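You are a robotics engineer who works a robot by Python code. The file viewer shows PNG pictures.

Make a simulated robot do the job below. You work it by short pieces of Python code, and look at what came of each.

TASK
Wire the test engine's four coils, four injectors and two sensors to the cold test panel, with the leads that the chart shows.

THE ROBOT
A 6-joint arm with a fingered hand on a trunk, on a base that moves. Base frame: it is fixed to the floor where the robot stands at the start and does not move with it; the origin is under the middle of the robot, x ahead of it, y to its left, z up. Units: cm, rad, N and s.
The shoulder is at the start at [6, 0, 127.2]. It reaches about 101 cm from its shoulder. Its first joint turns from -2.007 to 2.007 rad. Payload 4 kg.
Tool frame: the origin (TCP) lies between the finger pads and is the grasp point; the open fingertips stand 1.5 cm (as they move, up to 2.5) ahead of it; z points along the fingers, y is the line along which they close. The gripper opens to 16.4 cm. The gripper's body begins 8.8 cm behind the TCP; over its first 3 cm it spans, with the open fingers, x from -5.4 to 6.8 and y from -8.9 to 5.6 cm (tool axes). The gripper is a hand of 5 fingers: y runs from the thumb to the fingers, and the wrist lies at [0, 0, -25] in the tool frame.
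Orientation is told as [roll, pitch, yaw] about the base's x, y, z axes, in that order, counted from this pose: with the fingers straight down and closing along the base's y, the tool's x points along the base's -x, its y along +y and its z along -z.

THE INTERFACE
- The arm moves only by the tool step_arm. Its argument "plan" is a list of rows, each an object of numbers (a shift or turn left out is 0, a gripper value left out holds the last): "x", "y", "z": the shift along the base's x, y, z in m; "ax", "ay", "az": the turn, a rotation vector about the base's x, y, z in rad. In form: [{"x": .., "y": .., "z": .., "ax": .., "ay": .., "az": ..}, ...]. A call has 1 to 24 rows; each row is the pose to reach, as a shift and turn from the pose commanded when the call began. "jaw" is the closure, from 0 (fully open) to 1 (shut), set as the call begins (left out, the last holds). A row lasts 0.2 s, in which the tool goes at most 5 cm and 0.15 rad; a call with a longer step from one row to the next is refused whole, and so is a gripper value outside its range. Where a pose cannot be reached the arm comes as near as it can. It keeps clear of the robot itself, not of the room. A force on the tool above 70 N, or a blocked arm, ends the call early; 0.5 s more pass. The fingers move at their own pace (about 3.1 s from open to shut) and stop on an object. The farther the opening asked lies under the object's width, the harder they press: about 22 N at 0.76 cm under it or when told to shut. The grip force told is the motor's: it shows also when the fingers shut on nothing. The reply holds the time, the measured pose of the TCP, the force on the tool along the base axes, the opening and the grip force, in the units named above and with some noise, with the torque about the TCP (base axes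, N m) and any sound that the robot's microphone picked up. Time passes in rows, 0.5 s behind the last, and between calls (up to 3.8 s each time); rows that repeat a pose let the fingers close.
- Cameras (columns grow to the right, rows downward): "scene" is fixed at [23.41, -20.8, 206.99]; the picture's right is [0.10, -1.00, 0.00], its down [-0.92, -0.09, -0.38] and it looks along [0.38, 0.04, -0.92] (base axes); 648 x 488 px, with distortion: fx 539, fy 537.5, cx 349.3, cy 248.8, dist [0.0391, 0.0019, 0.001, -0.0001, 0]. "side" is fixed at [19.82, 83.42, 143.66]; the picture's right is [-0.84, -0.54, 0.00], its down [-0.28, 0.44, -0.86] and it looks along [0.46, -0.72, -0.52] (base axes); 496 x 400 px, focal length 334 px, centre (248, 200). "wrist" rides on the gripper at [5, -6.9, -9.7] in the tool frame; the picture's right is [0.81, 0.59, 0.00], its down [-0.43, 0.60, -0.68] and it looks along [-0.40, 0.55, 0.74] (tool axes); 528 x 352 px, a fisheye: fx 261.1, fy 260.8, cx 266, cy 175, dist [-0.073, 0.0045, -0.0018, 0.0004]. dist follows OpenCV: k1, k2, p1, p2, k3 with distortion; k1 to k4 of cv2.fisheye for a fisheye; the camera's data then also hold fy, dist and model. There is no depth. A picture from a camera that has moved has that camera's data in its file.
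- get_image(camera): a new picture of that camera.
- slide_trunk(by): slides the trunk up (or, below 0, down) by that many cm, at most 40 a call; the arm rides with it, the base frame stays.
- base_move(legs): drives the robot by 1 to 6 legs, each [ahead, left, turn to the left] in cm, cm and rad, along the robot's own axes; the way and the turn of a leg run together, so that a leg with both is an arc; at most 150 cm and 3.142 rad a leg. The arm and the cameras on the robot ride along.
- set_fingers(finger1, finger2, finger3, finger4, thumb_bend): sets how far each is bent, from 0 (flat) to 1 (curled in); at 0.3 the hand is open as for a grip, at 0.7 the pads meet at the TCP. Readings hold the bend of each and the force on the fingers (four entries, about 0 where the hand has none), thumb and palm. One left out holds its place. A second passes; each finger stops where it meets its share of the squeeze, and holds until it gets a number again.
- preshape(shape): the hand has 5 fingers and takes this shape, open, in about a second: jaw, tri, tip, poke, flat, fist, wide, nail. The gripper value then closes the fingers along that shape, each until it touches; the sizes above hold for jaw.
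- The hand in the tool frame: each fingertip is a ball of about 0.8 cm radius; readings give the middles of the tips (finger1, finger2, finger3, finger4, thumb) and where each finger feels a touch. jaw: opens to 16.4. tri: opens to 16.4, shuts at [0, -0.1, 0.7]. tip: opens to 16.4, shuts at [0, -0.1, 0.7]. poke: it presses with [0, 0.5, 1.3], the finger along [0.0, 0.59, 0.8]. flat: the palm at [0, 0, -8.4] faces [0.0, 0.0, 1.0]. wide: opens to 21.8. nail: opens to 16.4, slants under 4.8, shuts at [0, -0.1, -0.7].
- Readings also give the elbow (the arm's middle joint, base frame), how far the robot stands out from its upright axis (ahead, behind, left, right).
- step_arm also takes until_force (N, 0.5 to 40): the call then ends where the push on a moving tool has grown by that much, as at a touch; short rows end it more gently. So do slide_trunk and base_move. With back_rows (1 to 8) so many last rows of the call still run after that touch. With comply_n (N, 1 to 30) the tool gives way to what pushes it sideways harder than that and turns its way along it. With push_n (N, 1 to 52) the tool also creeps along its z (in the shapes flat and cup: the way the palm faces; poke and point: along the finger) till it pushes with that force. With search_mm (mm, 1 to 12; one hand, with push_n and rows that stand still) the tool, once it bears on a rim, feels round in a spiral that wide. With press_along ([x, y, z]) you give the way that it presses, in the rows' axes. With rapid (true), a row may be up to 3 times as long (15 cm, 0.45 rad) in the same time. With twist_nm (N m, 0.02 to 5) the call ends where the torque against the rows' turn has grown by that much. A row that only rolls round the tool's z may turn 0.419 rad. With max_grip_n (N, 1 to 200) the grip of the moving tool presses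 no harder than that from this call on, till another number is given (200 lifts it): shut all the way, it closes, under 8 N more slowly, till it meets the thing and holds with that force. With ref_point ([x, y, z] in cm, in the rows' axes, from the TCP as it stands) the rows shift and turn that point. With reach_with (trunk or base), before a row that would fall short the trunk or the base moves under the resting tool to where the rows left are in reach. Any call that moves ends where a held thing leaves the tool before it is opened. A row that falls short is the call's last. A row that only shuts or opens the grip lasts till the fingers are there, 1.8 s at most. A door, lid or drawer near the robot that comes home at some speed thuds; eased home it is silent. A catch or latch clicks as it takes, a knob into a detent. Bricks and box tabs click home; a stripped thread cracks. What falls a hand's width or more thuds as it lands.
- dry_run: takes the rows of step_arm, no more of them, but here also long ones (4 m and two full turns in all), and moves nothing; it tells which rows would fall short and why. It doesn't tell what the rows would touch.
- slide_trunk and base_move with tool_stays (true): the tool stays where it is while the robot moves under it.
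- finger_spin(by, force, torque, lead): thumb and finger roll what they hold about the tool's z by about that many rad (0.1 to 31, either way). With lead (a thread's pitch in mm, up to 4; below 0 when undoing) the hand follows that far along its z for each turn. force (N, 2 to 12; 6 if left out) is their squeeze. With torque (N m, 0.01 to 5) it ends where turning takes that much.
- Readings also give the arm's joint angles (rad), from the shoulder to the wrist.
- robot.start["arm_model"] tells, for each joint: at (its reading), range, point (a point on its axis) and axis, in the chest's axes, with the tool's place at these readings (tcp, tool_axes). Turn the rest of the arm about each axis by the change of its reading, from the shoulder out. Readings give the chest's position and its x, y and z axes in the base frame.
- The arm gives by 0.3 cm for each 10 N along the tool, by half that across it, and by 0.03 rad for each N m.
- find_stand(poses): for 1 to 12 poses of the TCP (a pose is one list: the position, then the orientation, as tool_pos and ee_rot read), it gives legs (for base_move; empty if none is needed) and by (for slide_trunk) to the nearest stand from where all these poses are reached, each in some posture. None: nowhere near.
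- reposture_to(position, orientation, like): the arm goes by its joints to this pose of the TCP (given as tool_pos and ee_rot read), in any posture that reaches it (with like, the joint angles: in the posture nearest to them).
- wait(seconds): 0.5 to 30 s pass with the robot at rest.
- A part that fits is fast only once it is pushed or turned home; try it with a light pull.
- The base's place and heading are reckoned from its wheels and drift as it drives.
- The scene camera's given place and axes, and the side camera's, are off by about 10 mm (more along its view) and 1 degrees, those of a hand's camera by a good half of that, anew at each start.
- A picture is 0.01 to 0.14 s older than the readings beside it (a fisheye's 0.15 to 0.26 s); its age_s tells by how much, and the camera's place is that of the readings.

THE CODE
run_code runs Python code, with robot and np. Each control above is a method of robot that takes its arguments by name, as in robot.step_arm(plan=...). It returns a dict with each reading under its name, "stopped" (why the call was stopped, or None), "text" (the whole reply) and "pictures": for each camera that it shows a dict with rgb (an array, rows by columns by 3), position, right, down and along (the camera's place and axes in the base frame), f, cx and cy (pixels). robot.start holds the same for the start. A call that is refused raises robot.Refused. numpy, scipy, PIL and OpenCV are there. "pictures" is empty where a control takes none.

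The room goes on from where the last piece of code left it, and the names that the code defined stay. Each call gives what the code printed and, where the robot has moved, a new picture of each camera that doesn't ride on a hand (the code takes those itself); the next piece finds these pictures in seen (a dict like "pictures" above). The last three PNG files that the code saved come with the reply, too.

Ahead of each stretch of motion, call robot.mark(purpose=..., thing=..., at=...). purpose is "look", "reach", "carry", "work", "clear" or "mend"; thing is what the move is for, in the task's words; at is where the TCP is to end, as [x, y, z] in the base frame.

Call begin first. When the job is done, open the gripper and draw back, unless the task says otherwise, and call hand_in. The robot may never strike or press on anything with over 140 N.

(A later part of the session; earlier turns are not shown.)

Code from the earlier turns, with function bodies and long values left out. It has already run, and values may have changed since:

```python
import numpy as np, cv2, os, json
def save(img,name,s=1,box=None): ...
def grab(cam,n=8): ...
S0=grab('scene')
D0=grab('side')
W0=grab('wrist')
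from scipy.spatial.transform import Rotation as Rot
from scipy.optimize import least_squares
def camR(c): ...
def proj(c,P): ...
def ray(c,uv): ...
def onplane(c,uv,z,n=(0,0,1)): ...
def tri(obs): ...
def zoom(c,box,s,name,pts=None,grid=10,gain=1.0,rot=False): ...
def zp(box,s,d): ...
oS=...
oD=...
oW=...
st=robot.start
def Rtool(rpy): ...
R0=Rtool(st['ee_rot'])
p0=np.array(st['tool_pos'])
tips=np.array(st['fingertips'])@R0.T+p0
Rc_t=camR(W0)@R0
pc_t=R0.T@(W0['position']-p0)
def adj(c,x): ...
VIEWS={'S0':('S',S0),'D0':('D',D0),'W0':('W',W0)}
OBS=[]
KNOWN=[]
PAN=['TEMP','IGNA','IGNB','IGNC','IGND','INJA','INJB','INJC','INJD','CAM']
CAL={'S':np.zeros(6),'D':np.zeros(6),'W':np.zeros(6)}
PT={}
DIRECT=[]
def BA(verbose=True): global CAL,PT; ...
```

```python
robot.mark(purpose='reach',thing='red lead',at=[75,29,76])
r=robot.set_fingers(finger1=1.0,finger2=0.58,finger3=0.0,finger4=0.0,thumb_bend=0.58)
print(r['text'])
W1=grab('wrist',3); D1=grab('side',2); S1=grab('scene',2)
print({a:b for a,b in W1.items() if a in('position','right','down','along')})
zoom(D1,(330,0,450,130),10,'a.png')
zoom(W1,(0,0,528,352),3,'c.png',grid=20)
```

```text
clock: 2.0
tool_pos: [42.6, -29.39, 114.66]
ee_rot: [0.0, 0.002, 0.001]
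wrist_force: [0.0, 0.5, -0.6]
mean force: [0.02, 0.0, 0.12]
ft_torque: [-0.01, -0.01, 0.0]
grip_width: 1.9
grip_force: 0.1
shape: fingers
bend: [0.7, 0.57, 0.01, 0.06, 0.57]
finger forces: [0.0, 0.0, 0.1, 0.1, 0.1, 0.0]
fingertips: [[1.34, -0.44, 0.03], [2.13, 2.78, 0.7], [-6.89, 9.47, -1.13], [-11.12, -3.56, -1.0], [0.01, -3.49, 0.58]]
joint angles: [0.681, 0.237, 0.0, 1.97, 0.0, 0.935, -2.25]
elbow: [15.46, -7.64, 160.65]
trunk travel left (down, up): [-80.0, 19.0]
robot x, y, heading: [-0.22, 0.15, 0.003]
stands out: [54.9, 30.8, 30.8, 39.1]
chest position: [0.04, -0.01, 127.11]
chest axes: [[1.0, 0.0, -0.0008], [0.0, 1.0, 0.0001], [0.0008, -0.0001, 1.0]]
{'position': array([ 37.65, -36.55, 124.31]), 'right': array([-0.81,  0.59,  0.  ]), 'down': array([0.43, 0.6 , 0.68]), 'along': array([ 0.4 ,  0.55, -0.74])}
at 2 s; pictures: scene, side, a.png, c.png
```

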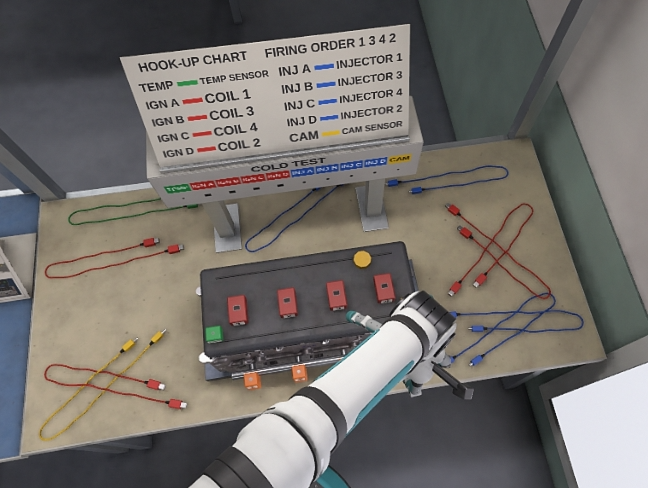

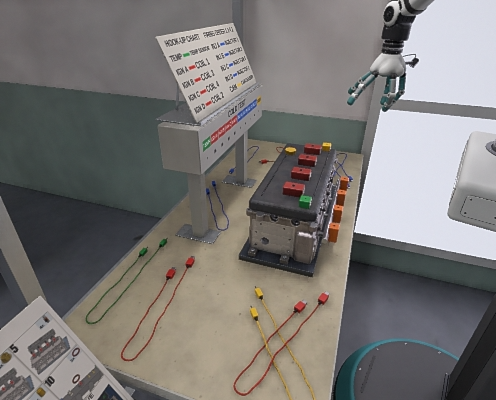

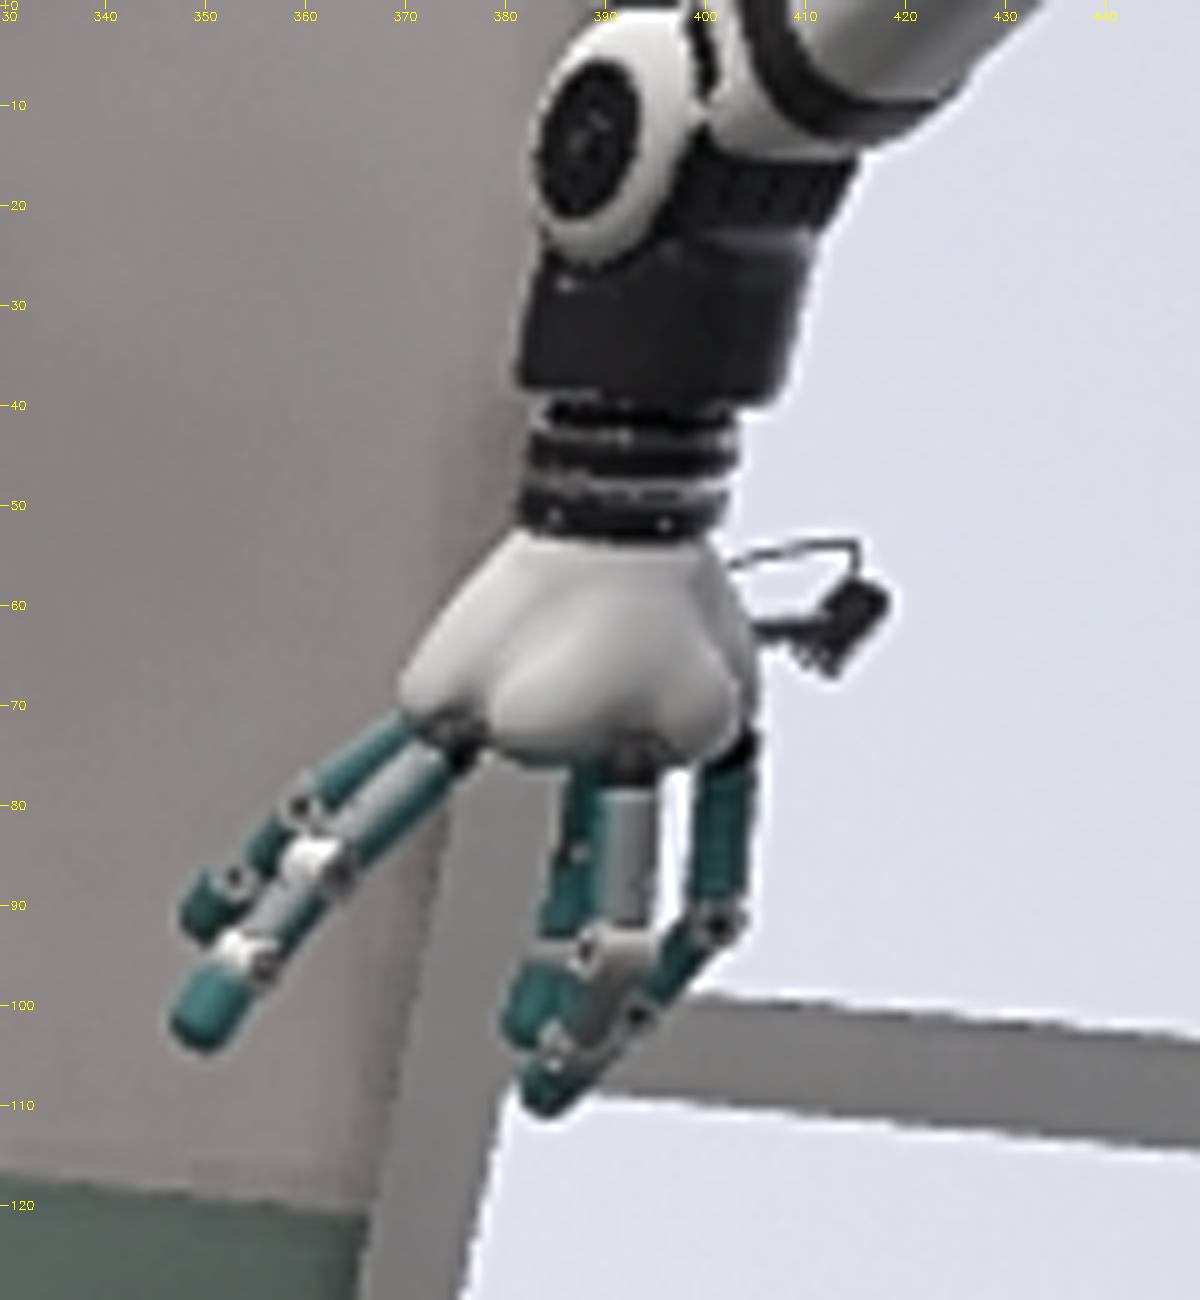

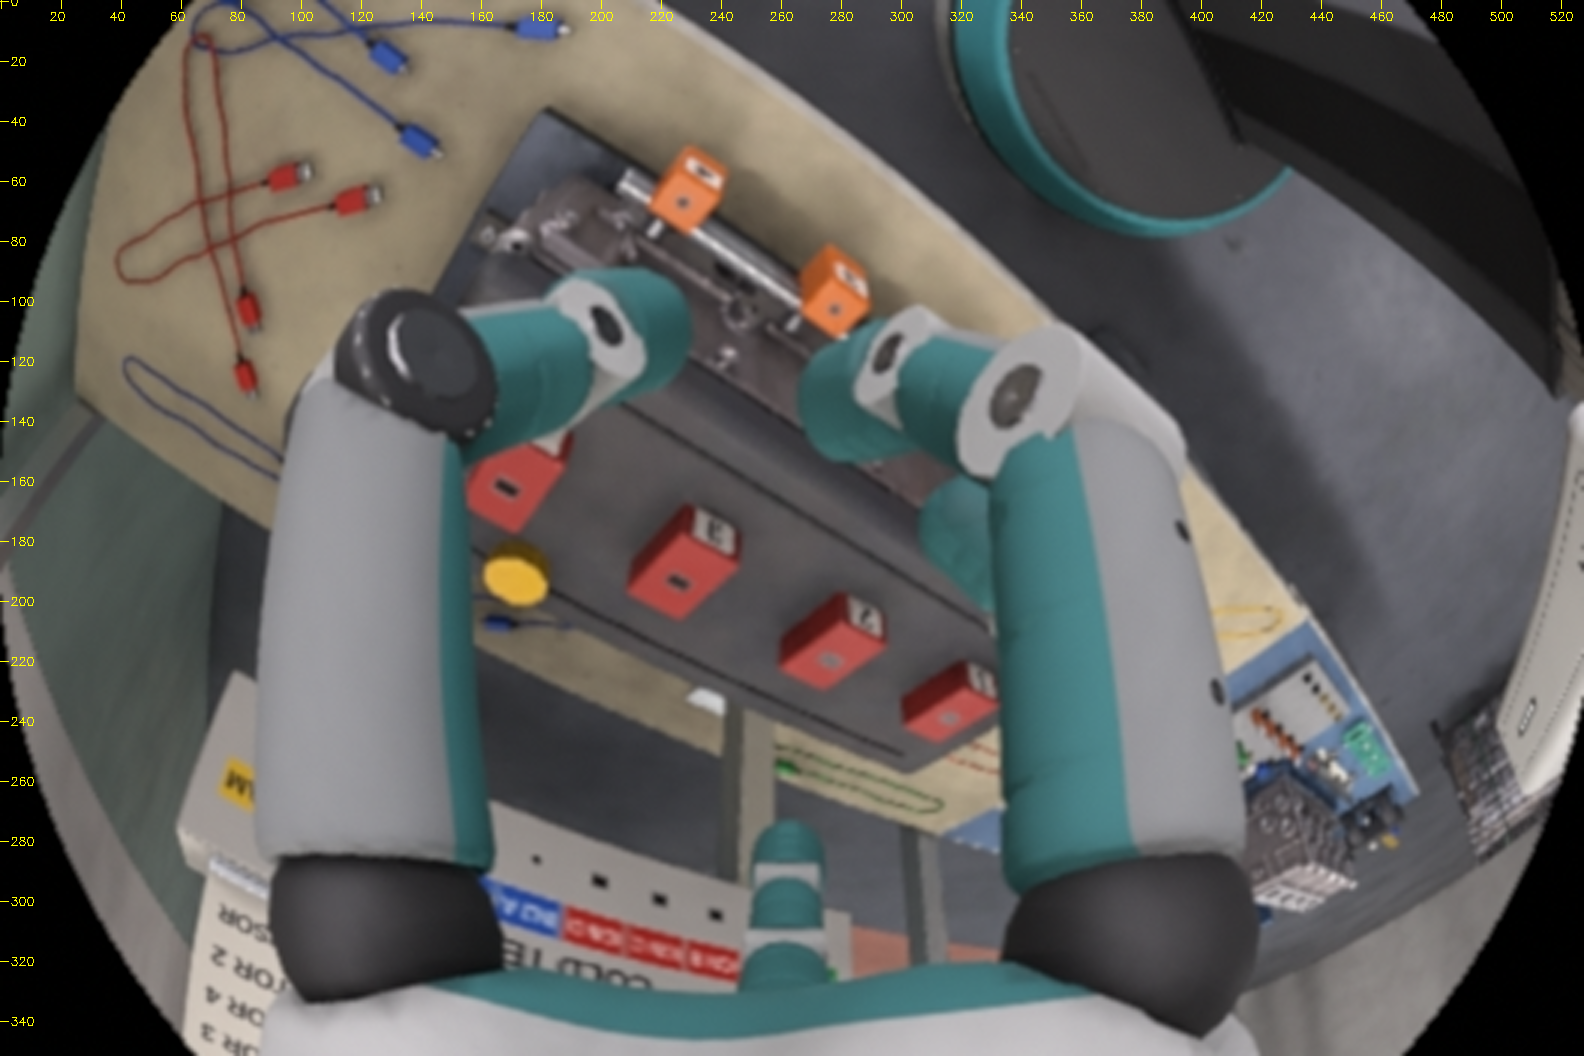

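```python
r=robot.wait(seconds=1.0)
print(r['text'])
W1=grab('wrist',2); 
zoom(W1,(0,0,528,352),2,'c.png',grid=20)
```

```text
clock: 3.0
tool_pos: [42.61, -29.42, 114.68]
ee_rot: [0.0, 0.002, 0.001]
wrist_force: [0.4, 0.0, 0.3]
mean force: [-0.17, -0.06, 0.38]
ft_torque: [0.0, 0.02, 0.03]
grip_width: 3.74
grip_force: 0.1
shape: fingers
bend: [0.88, 0.57, 0.01, 0.06, 0.56]
finger forces: [0.0, 0.1, 0.0, 0.0, 0.0, 0.1]
fingertips: [[-1.41, 0.44, -2.51], [1.95, 2.83, 0.73], [-6.89, 9.47, -1.13], [-11.12, -3.56, -1.0], [0.01, -3.49, 0.58]]
joint angles: [0.681, 0.237, 0.0, 1.969, 0.0, 0.937, -2.251]
elbow: [15.46, -7.64, 160.65]
trunk travel left (down, up): [-80.0, 19.0]
robot x, y, heading: [-0.22, 0.15, 0.003]
stands out: [54.9, 30.8, 30.8, 39.2]
chest position: [0.05, -0.02, 127.11]
chest axes: [[1.0, 0.0, -0.0009], [0.0, 1.0, 0.0001], [0.0009, -0.0001, 1.0]]
at 3 s; pictures: scene, side, c.png
```

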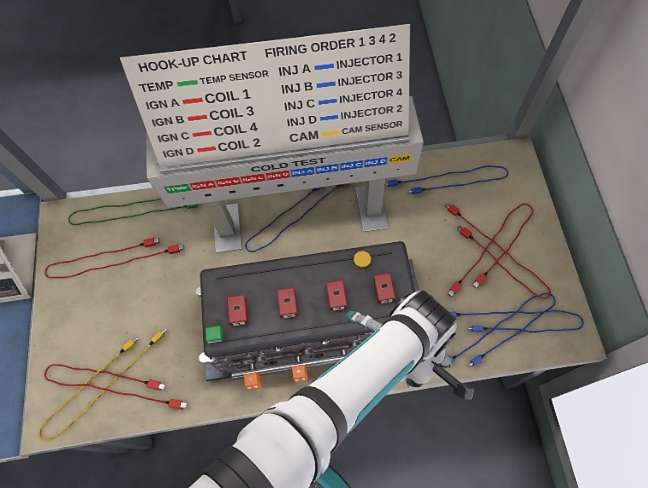

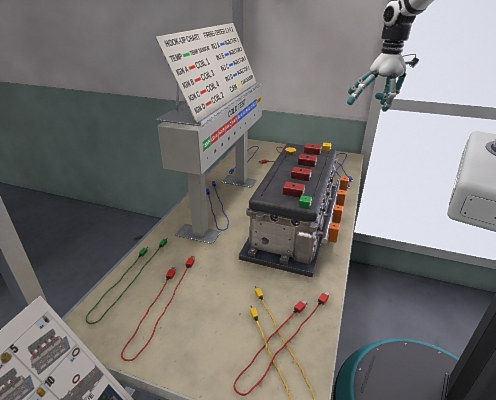

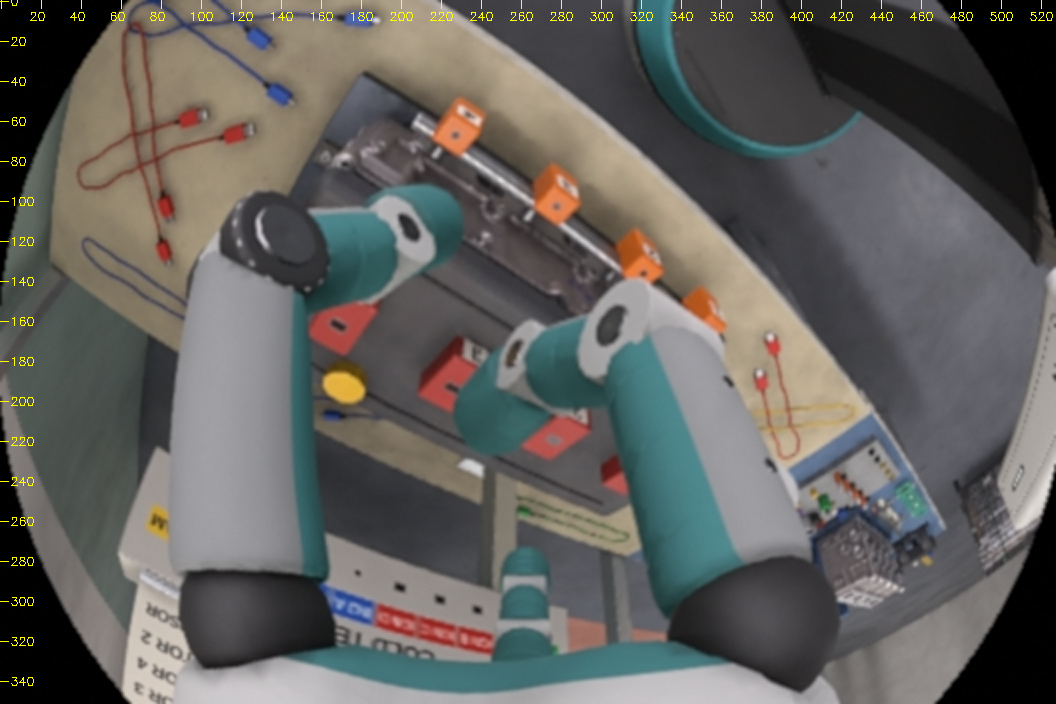

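```python
r=robot.set_fingers(finger3=1.0,finger4=1.0)
print(r['bend'],r['fingertips'],r['finger forces'],r['clock'])
for i in range(3):
    r=robot.wait(seconds=0.8); print(r['bend'],r['fingertips'],r['finger forces'],r['clock'])
print(r['text'])
W1=grab('wrist',2); D1=grab('side',2)
zoom(D1,(330,0,450,130),10,'a.png')
zoom(W1,(0,0,528,352),3,'c.png',grid=20)
```

```text
[1.0, 0.57, 0.37, 0.38, 0.56] [[-2.04, 0.61, -4.58], [1.95, 2.83, 0.73], [-4.43, 6.13, 0.83], [-7.05, -2.26, 0.89], [0.01, -3.49, 0.58]] [0.0, 0.0, 0.0, 0.1, 0.0, 0.1] 4.3
[1.0, 0.57, 0.53, 0.54, 0.56] [[-2.04, 0.61, -4.58], [1.95, 2.83, 0.73], [-2.49, 3.37, 0.91], [-3.85, -1.15, 0.91], [0.01, -3.49, 0.58]] [0.0, 0.1, 0.1, 0.0, 0.0, 0.0] 5.2
[1.0, 0.57, 0.72, 0.73, 0.57] [[-2.04, 0.61, -4.58], [1.95, 2.83, 0.73], [-0.73, 1.03, -0.42], [-0.83, -0.34, -0.26], [0.01, -3.49, 0.58]] [0.0, 0.0, 0.1, 0.0, 0.0, 0.0] 6.0
[1.0, 0.57, 0.79, 0.8, 0.57] [[-2.04, 0.61, -4.58], [1.95, 2.83, 0.73], [0.36, 0.57, -1.29], [0.3, -0.51, -1.29], [0.01, -3.49, 0.58]] [0.0, 0.0, 0.0, 0.0, 0.0, 0.1] 6.8
clock: 6.8
tool_pos: [42.6, -29.42, 114.68]
ee_rot: [0.0, 0.002, 0.001]
wrist_force: [-0.2, 0.1, 0.0]
mean force: [-0.06, 0.16, -0.09]
ft_torque: [0.0, -0.03, 0.02]
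grip_width: 5.47
grip_force: 0.1
shape: fingers
bend: [1.0, 0.57, 0.79, 0.8, 0.57]
finger forces: [0.0, 0.0, 0.0, 0.0, 0.0, 0.1]
fingertips: [[-2.04, 0.61, -4.58], [1.95, 2.83, 0.73], [0.36, 0.57, -1.29], [0.3, -0.51, -1.29], [0.01, -3.49, 0.58]]
joint angles: [0.681, 0.237, 0.0, 1.969, 0.0, 0.937, -2.251]
elbow: [15.46, -7.64, 160.65]
trunk travel left (down, up): [-80.0, 19.0]
robot x, y, heading: [-0.22, 0.15, 0.003]
stands out: [48.6, 30.8, 30.8, 39.2]
chest position: [0.05, -0.02, 127.11]
chest axes: [[1.0, 0.0, -0.0009], [0.0, 1.0, 0.0001], [0.0009, -0.0001, 1.0]]
at 7 s; pictures: scene, side, a.png, c.png
```

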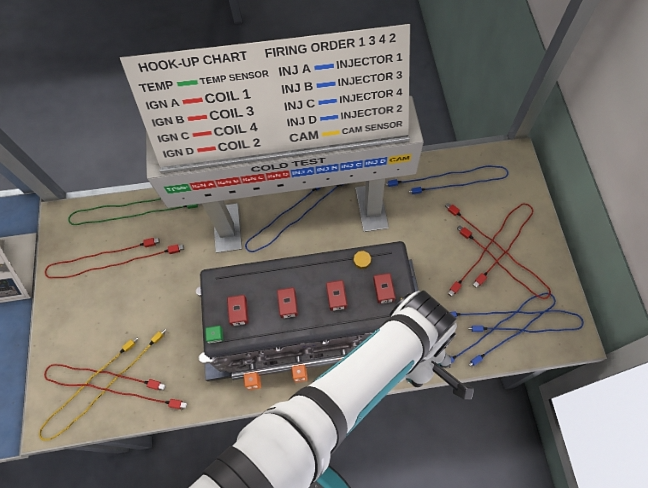

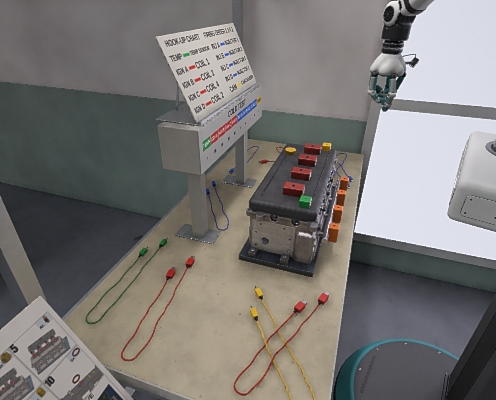

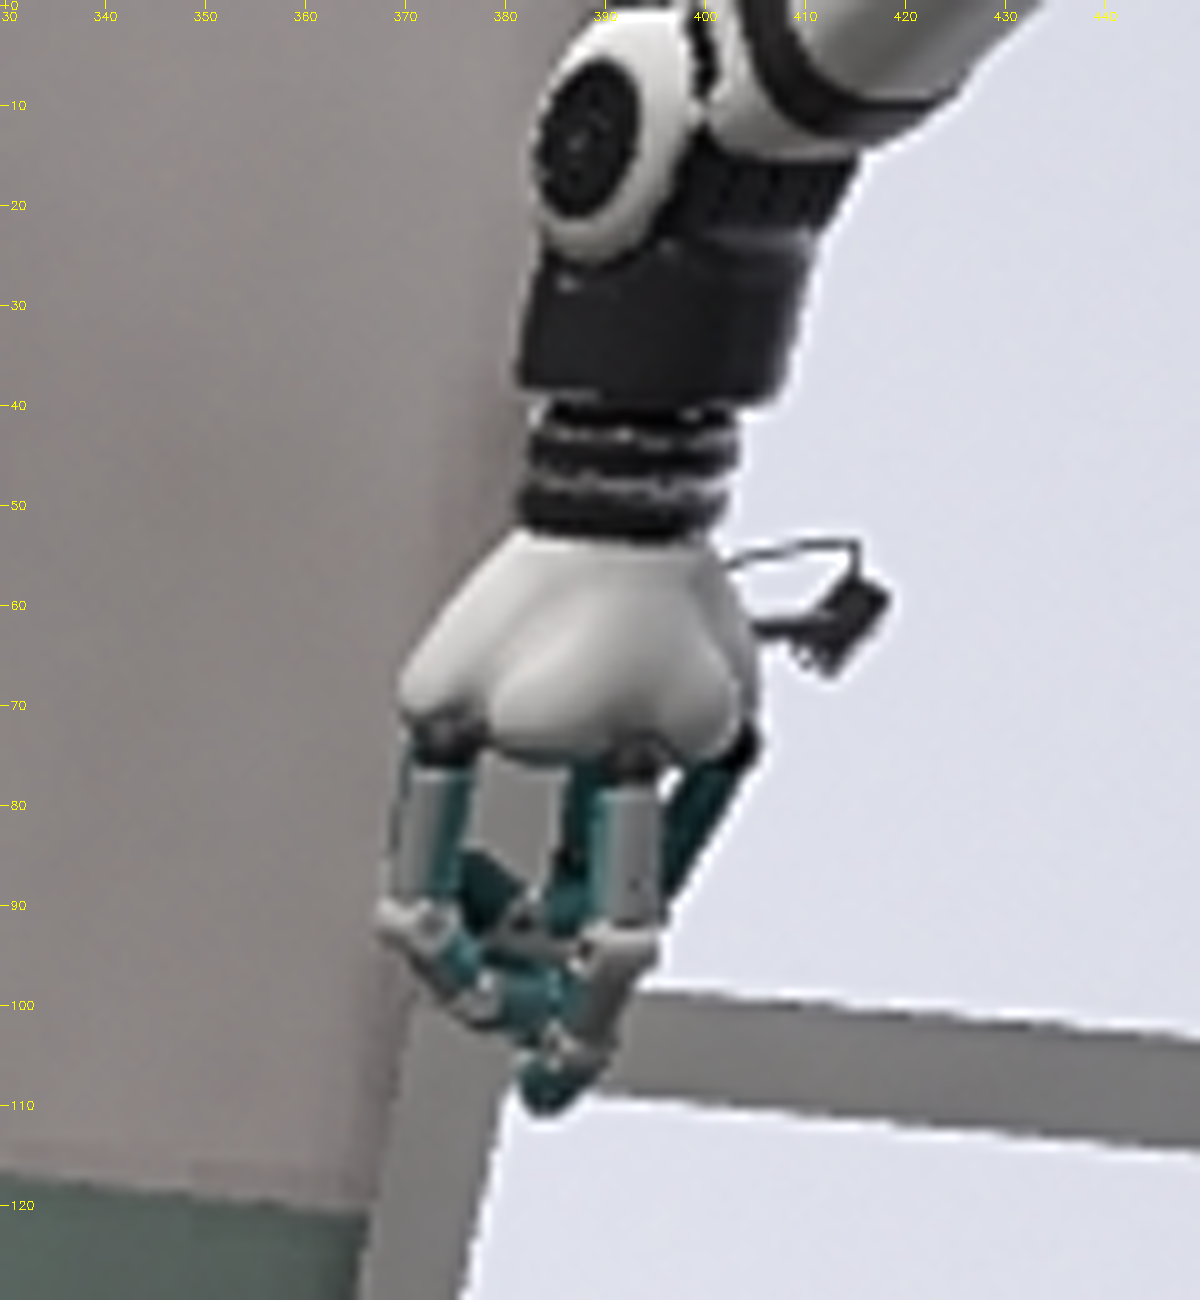

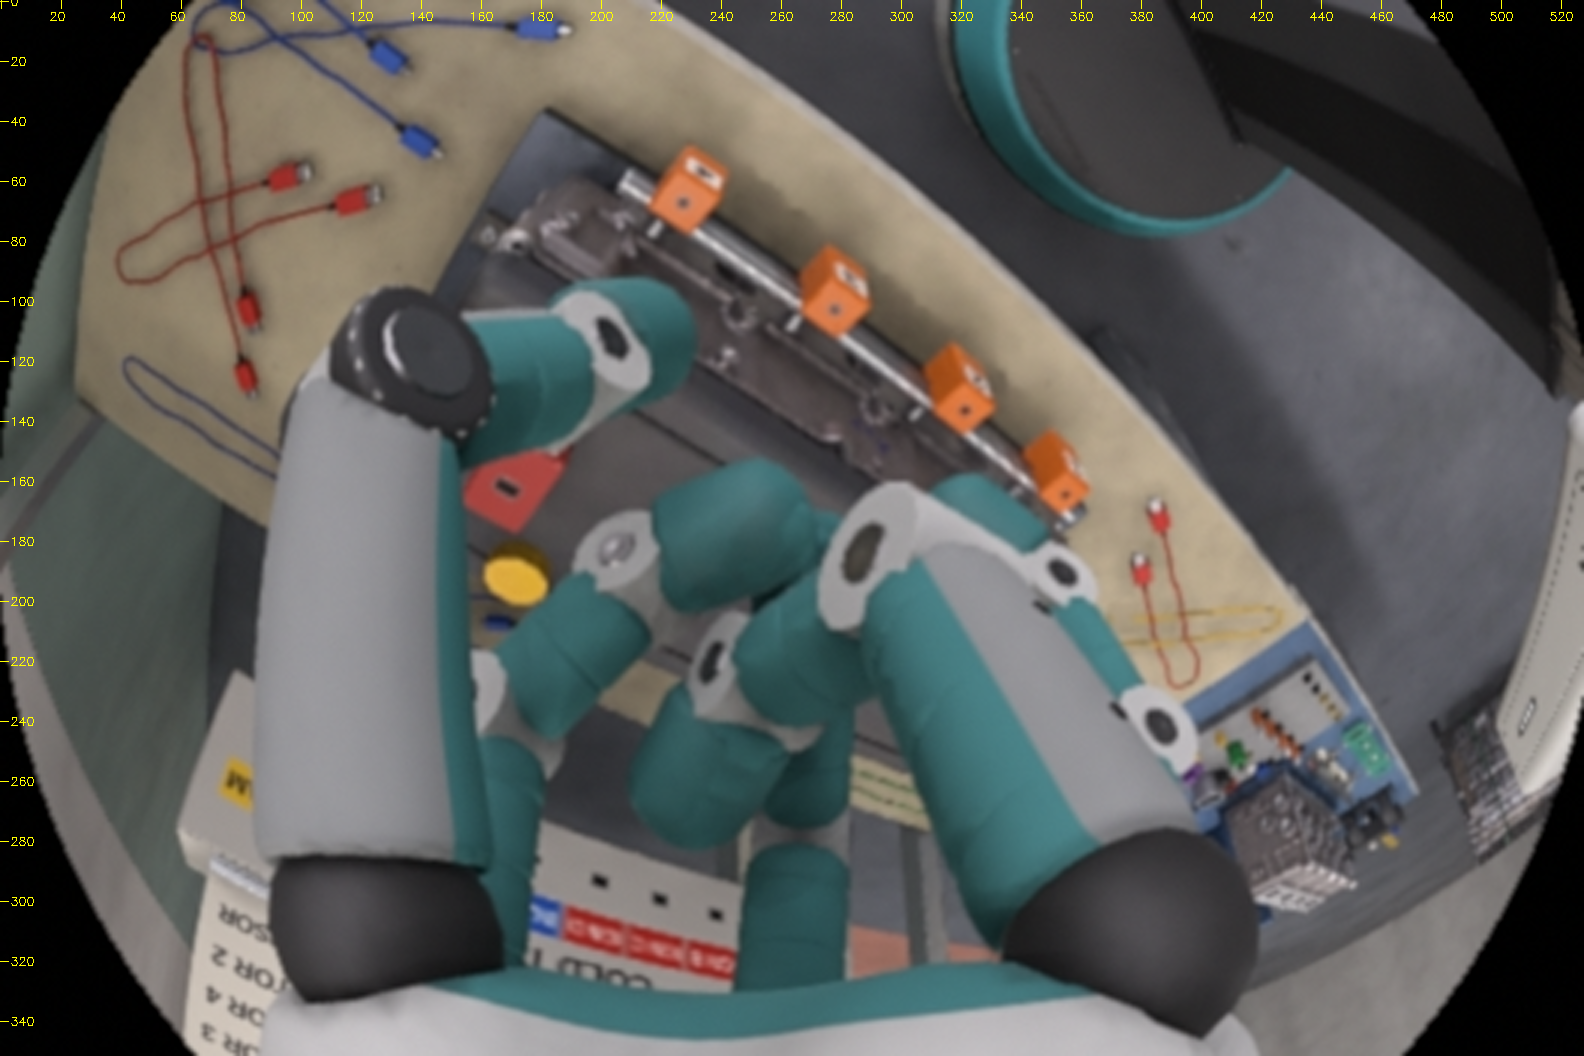

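```python
r=robot.wait(seconds=1.5); print(r['bend'],r['fingertips'],r['finger forces'],r['clock'])
W1=grab('wrist',2); D1=grab('side',2)
zoom(D1,(350,50,430,130),12,'a.png')
zoom(W1,(0,0,528,352),3,'c.png',grid=20)
```

```text
[1.0, 0.57, 0.82, 0.85, 0.57] [[-1.98, 0.59, -4.67], [1.95, 2.83, 0.73], [0.45, 0.33, -2.02], [1.03, -0.56, -2.28], [0.01, -3.49, 0.58]] [0.0, 0.0, 0.0, 0.1, 0.0, 0.1] 8.2
at 8 s; pictures: scene, side, a.png, c.png
```

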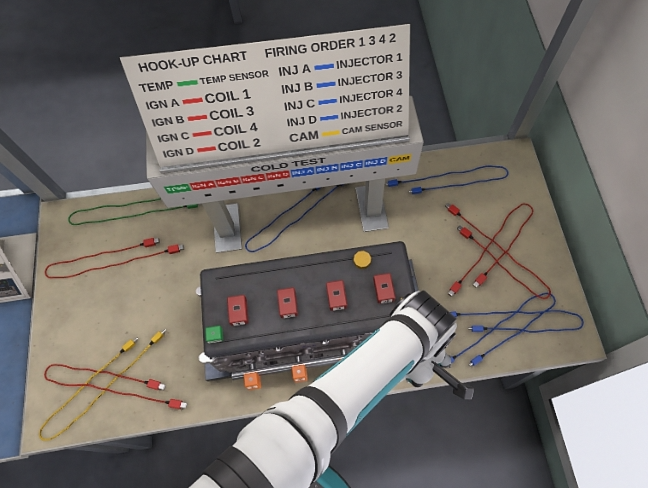

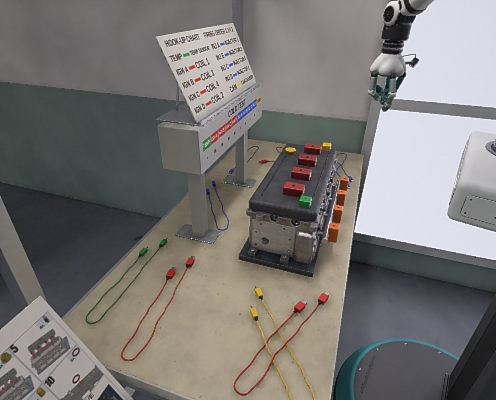

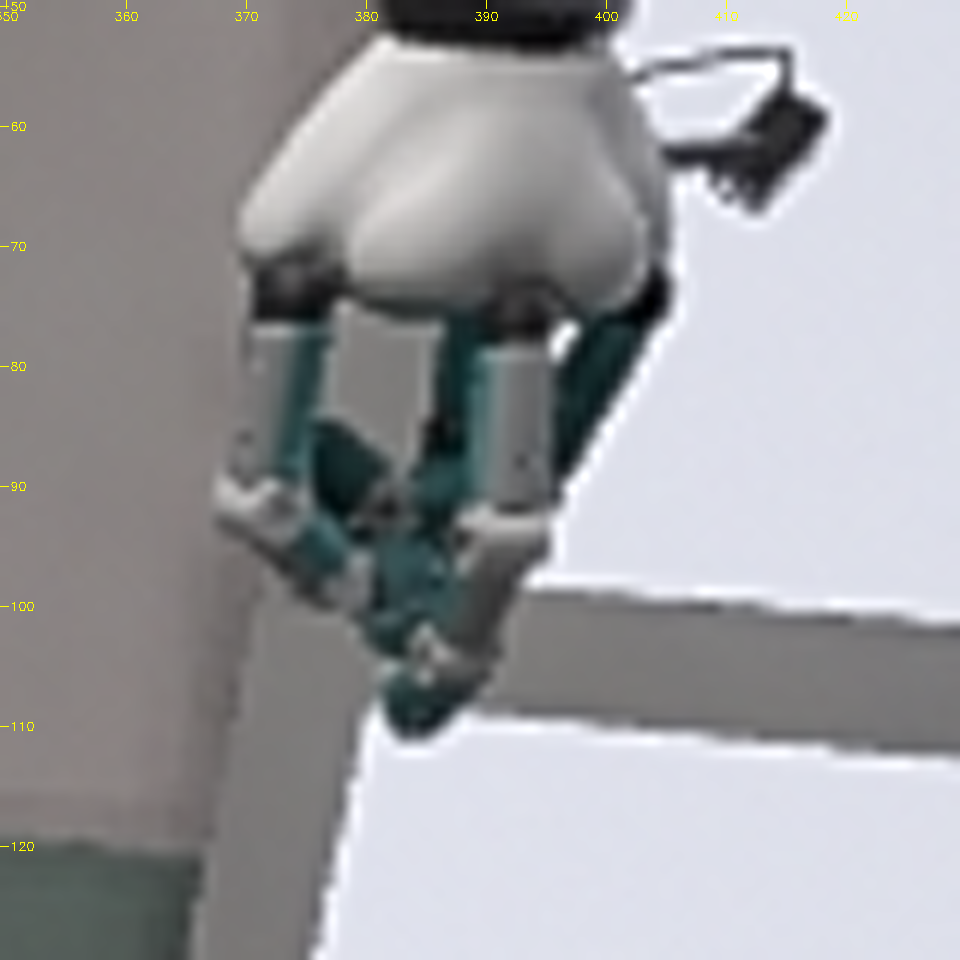

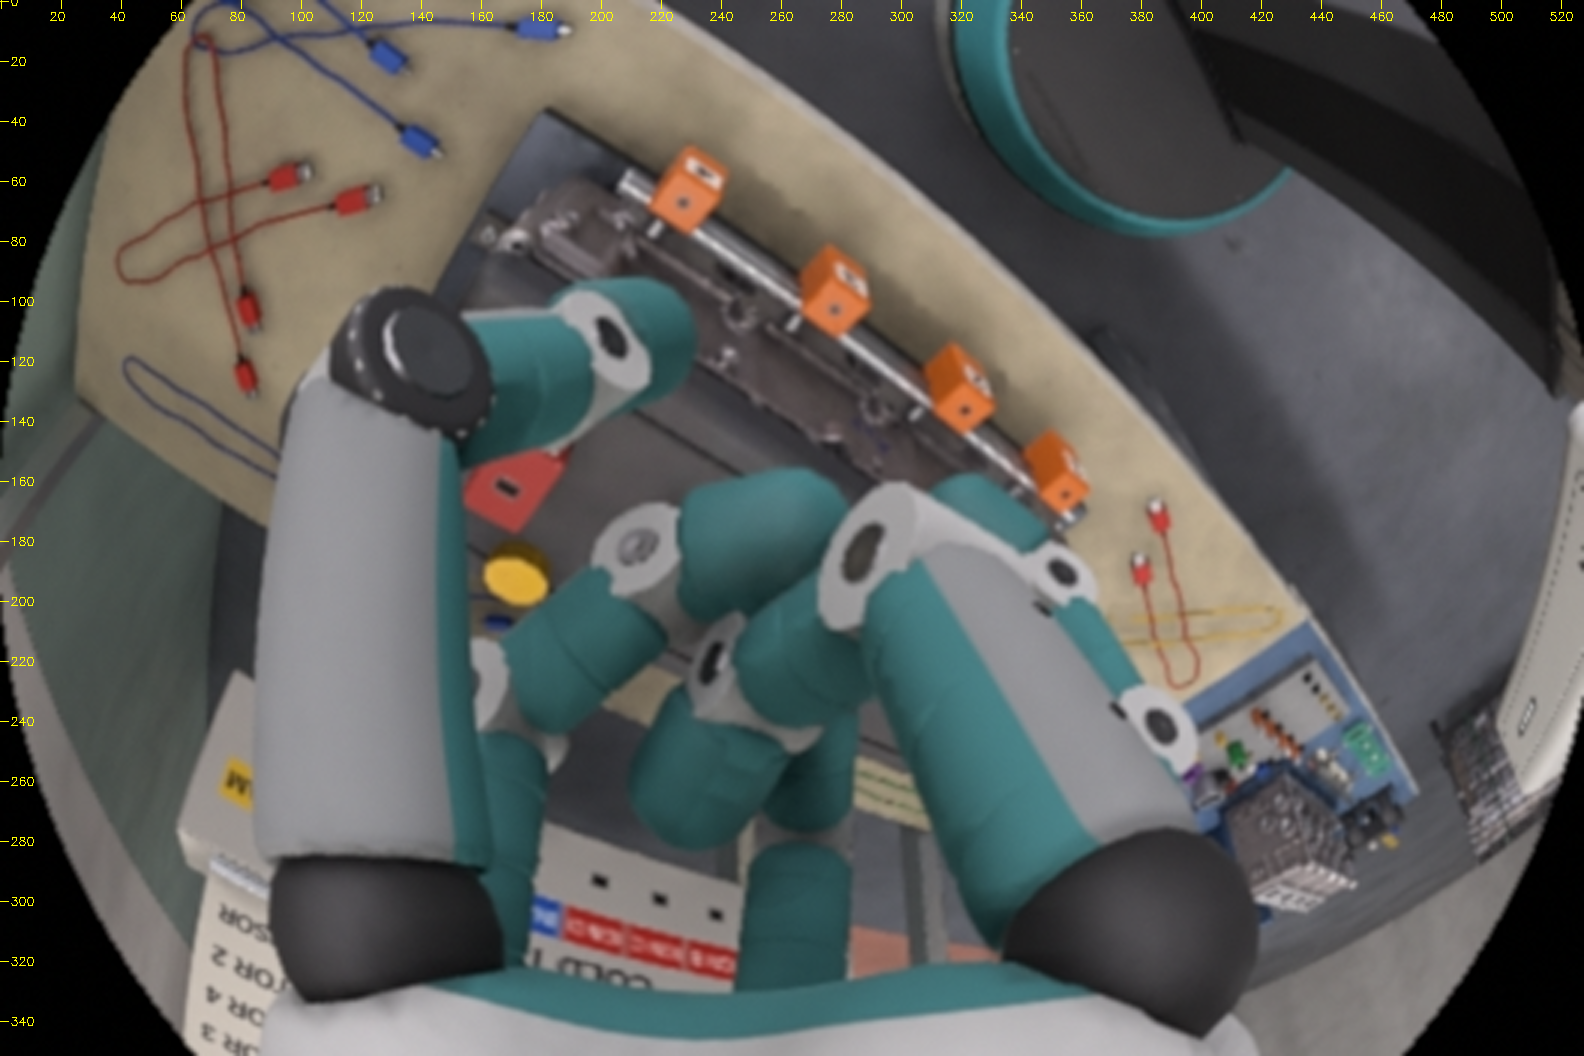

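```python
AM=st['arm_model']; JI=[0,1,3,4,5,6]
AQ=np.array(AM['at'])[JI]; AP=np.array(AM['point'])[JI]; AA=np.array(AM['axis'])[JI]; AA/=np.linalg.norm(AA,axis=1)[:,None]
LIM=np.array(AM['range'])[JI]
TR0=np.array(AM['tool_axes']).T; u_,s_,v_=np.linalg.svd(TR0); TR0=u_@v_; TP0=np.array(AM['tcp'])
def rodr(a,t):
    K=np.array([[0,-a[2],a[1]],[a[2],0,-a[0]],[-a[1],a[0],0]]); return np.eye(3)+np.sin(t)*K+(1-np.cos(t))*K@K
def fk(q,chest,full=False):
    R=np.eye(3); t=np.zeros(3); pts=[]; axs=[]
    for i in range(6):
        pts.append(R@AP[i]+t); axs.append(R@AA[i])
        Ri=rodr(AA[i],q[i]-AQ[i]); t=R@(AP[i]-Ri@AP[i])+t; R=R@Ri
    p=R@TP0+t+chest
    if full: return p,R@TR0,np.array(pts)+chest,np.array(axs)
    return p,R@TR0
def ik(p,R,chest,q0,it=60):
    q=np.array(q0,float)
    for k in range(it):
        pp,RR,pts,axs=fk(q,chest,True)
        e=np.concatenate([(p-pp)/30,Rot.from_matrix(R@RR.T).as_rotvec()])
        if np.abs(e).max()<1e-4: break
        J=np.vstack([np.cross(axs,pp-pts).T/30,axs.T])
        dq=np.linalg.solve(J.T@J+1e-4*np.eye(6),J.T@e); dq*=min(1,0.4/np.abs(dq).max()); q=q+dq
    return q,np.abs(e).max()
def margin(q): return np.minimum(q-LIM[:,0],LIM[:,1]-q)
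def allik(p,R,chest):
    out=[]; w=p-25*R[:,2]-chest; a=-np.arctan2(w[1],w[0]-5.9)
    for j5,j6 in((0,.8),(1.5,.8),(-1.5,.8),(0,-.8),(1.5,-.8),(-1.5,-.8)):
        q,e=ik(p,R,chest,[a,.6,1.5,j5,j6,0])
        if e<1e-3:
            q[3:]=(q[3:]+np.pi)%(2*np.pi)-np.pi
            for qq in (q,np.r_[q[:3],(q[3]+2*np.pi)%(2*np.pi)-np.pi,-q[4],(q[5]+2*np.pi)%(2*np.pi)-np.pi]):
                if qq[2]>0 and not any(np.abs(qq-o).max()<.02 for o in out): out.append(qq)
            if len(out)>=2: break
    return out
chest0=np.array(st['chest position'])
print(fk(AQ,chest0,True)[2], np.linalg.norm(AP[2]-AP[1]),np.linalg.norm(AP[4]-AP[2]))
TH=np.radians(38)
U=np.array([np.cos(np.radians(-18)),np.sin(np.radians(-18)),0]); V=np.array([-U[1],U[0],0]); Z=np.array([0,0,1.])
def Gmat(th=TH):
    a=U*np.cos(th)+Z*np.sin(th); n=-U*np.sin(th)+Z*np.cos(th)
    return np.column_stack([a,V,n])   # plug frame in tool coords: axis, side, down
G=Gmat(); print(np.linalg.det(G))
PIN=0.57*U+0.2*Z
def Pframe(a,n):
    a=np.array(a,float);a/=np.linalg.norm(a); n=np.array(n,float); n-=a*(a@n); n/=np.linalg.norm(n); return np.column_stack([a,np.cross(n,a),n])
def hdg(deg): return np.array([np.cos(np.radians(deg)),np.sin(np.radians(deg)),0])
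def toolpose(P,F,G_=None,pin=None):
    G_=G if G_ is None else G_; pin=PIN if pin is None else pin
    R=F@G_.T; return np.array(P,float)-R@pin,R
Sc=adj(S0,CAL['S']); Dc=adj(D0,CAL['D'])
ZT=74.6
# plugs: (rear px, tip px) in the scene picture
pl=dict(r1a=((30,180),(668,386),(775,362)),r1b=((30,180),(815,426),(922,400)),ya=((30,180),(550,1027),(648,948)),yb=((30,180),(728,980),(815,897)),
 r2a=((30,180),(695,1214),(810,1243)),r2b=((30,180),(822,1334),(940,1352)),
 b1a=((370,150),(180,192),(95,204)),b1b=((370,150),(320,237),(232,249)),r3a=((370,150),(536,385),(455,328)),r3b=((370,150),(608,522),(530,462)),
 r4a=((370,150),(541,790),(478,868)),r4b=((370,150),(694,742),(627,817)),b2a=((370,150),(532,986),(432,988)),b2b=((370,150),(692,1072),(590,1072)),
 b3a=((370,150),(515,1240),(432,1297)),b3b=((370,150),(677,1235),(598,1290)))
PL={}
for k,(b,r_,t_) in pl.items():
    q=zp(b,6,dict(r=r_,t=t_)); A_=onplane(Sc,q['r'],ZT+.65); B_=onplane(Sc,q['t'],ZT+.65)
    d=B_-A_; L=np.linalg.norm(d); PL[k]=(A_+d/L*1.8,np.degrees(np.arctan2(d[1],d[0]))); print(k,PL[k],round(L,2))
for k,(r_,t_) in dict(ga=((418,214),(466,162)),gb=((541,157),(584,110))).items():
    q=zp((70,220),6,dict(r=r_,t=t_)); A_=onplane(Dc,q['r'],ZT+.65); B_=onplane(Dc,q['t'],ZT+.65)
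    d=B_-A_; L=np.linalg.norm(d); PL[k]=(A_+d/L*1.8,np.degrees(np.arctan2(d[1],d[0]))); print(k,PL[k],round(L,2))
for k,uv in zp((180,80),8,dict(b4a=(220,888),b4b=(269,826))).items(): print(k,onplane(Dc,uv,ZT+.65))
print('loop',onplane(Sc,zp((160,140),6,dict(a=(530,660)))['a'],ZT))
print('table corners',onplane(Sc,np.array([(103,505),(1327,345),(1515,897),(50,1140)])/2.5,ZT))
for n,a,b in [('panel bl',(48,405),(168,755)),('panel br',(1537,200),(655,285)),('panel tl',(-20,240),(143,400))]:
    print(n,tri([(Sc,zp((160,140),6,{0:a})[0]),(Dc,zp((180,80),8,{0:b})[0])]))
print('chart tl',tri([(Sc,np.array((301,145))/2.5),(Dc,np.array((469,109))/3)]),'tr',tri([(Sc,np.array((1024,61))/2.5),(Dc,np.array((698,69))/3)]))
print('chart bl',tri([(Sc,np.array((399,416))/2.5),(Dc,np.array((588,365))/3)]))
```

```text
[[  5.95   0.   117.15]
 [  5.94   0.   127.15]
 [ 15.38  -7.65 160.5 ]
 [ 25.27 -15.64 155.95]
 [ 42.48 -29.54 139.63]
 [ 42.49 -29.54 132.63]] 35.494486895854685 40.60959246286522
0.9999999999999999
r1a (array([76.07, 35.68, 75.25]), np.float64(-70.36432814828368)) 4.61
r1b (array([74.8 , 28.94, 75.25]), np.float64(-69.38225637948725)) 4.64
ya (array([48.71, 34.07, 75.25]), np.float64(-41.43385236528685)) 4.66
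yb (array([51.28, 27.59, 75.25]), np.float64(-36.31929533900467)) 4.57
r2a (array([40.3 , 25.96, 75.25]), np.float64(-98.81367189118335)) 4.78
r2b (array([36.37, 19.97, 75.25]), np.float64(-93.58378088625491)) 4.68
b1a (array([100.09, -27.56,  75.25]), np.float64(104.36120133044682)) 4.01
b1b (array([ 98.31, -34.1 ,  75.25]), np.float64(103.9682629463233)) 4.13
r3a (array([ 93.02, -44.34,  75.25]), np.float64(55.064450760652164)) 4.5
r3b (array([ 86.55, -47.62,  75.25]), np.float64(52.66745292373569)) 4.36
r4a (array([ 71.07, -45.18,  75.25]), np.float64(145.0882893838987)) 4.59
r4b (array([ 73.93, -51.63,  75.25]), np.float64(142.1325532996186)) 4.68
b2a (array([ 63.61, -44.12,  75.25]), np.float64(96.4694485132481)) 4.17
b2b (array([ 60.57, -50.7 ,  75.25]), np.float64(95.33635839536504)) 4.19
b3a (array([ 51.99, -43.89,  75.25]), np.float64(128.3462098040014)) 4.19
b3b (array([ 52.8 , -50.39,  75.25]), np.float64(128.41712155556232)) 4.05
ga (array([89.82, 33.69, 75.25]), np.float64(-75.22310654702497)) 4.34
gb (array([87.93, 27.  , 75.25]), np.float64(-76.47199657685654)) 4.25
b4a [97.24 -6.61 75.25]
b4b [ 99.24 -13.1   75.25]
loop [76.63  9.46 74.6 ]
table corners [[ 85.48  66.97  74.6 ]
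 [118.72 -66.29  74.6 ]
 [ 56.07 -81.56  74.6 ]
 [ 22.57  51.48  74.6 ]]
panel bl (array([ 74.13,  21.9 , 101.71]), [[-0.1, -0.3], [0.2, 0.1]])
panel br (array([ 87.45, -31.21, 101.75]), [[0.1, 0.4], [-0.2, -0.1]])
panel tl (array([ 74.64,  20.77, 113.51]), [[-1.0, -2.3], [1.6, 1.1]])
chart tl (array([ 84.88,  21.81, 134.71]), [[0.1, 0.1], [-0.1, -0.1]]) tr (array([ 97.15, -25.84, 134.46]), [[0.2, 0.5], [-0.2, -0.2]])
chart bl (array([ 76.25,  19.75, 115.21]), [[-0.2, -0.5], [0.3, 0.2]])
at 8 s; pictures: none, as the robot has not moved
```

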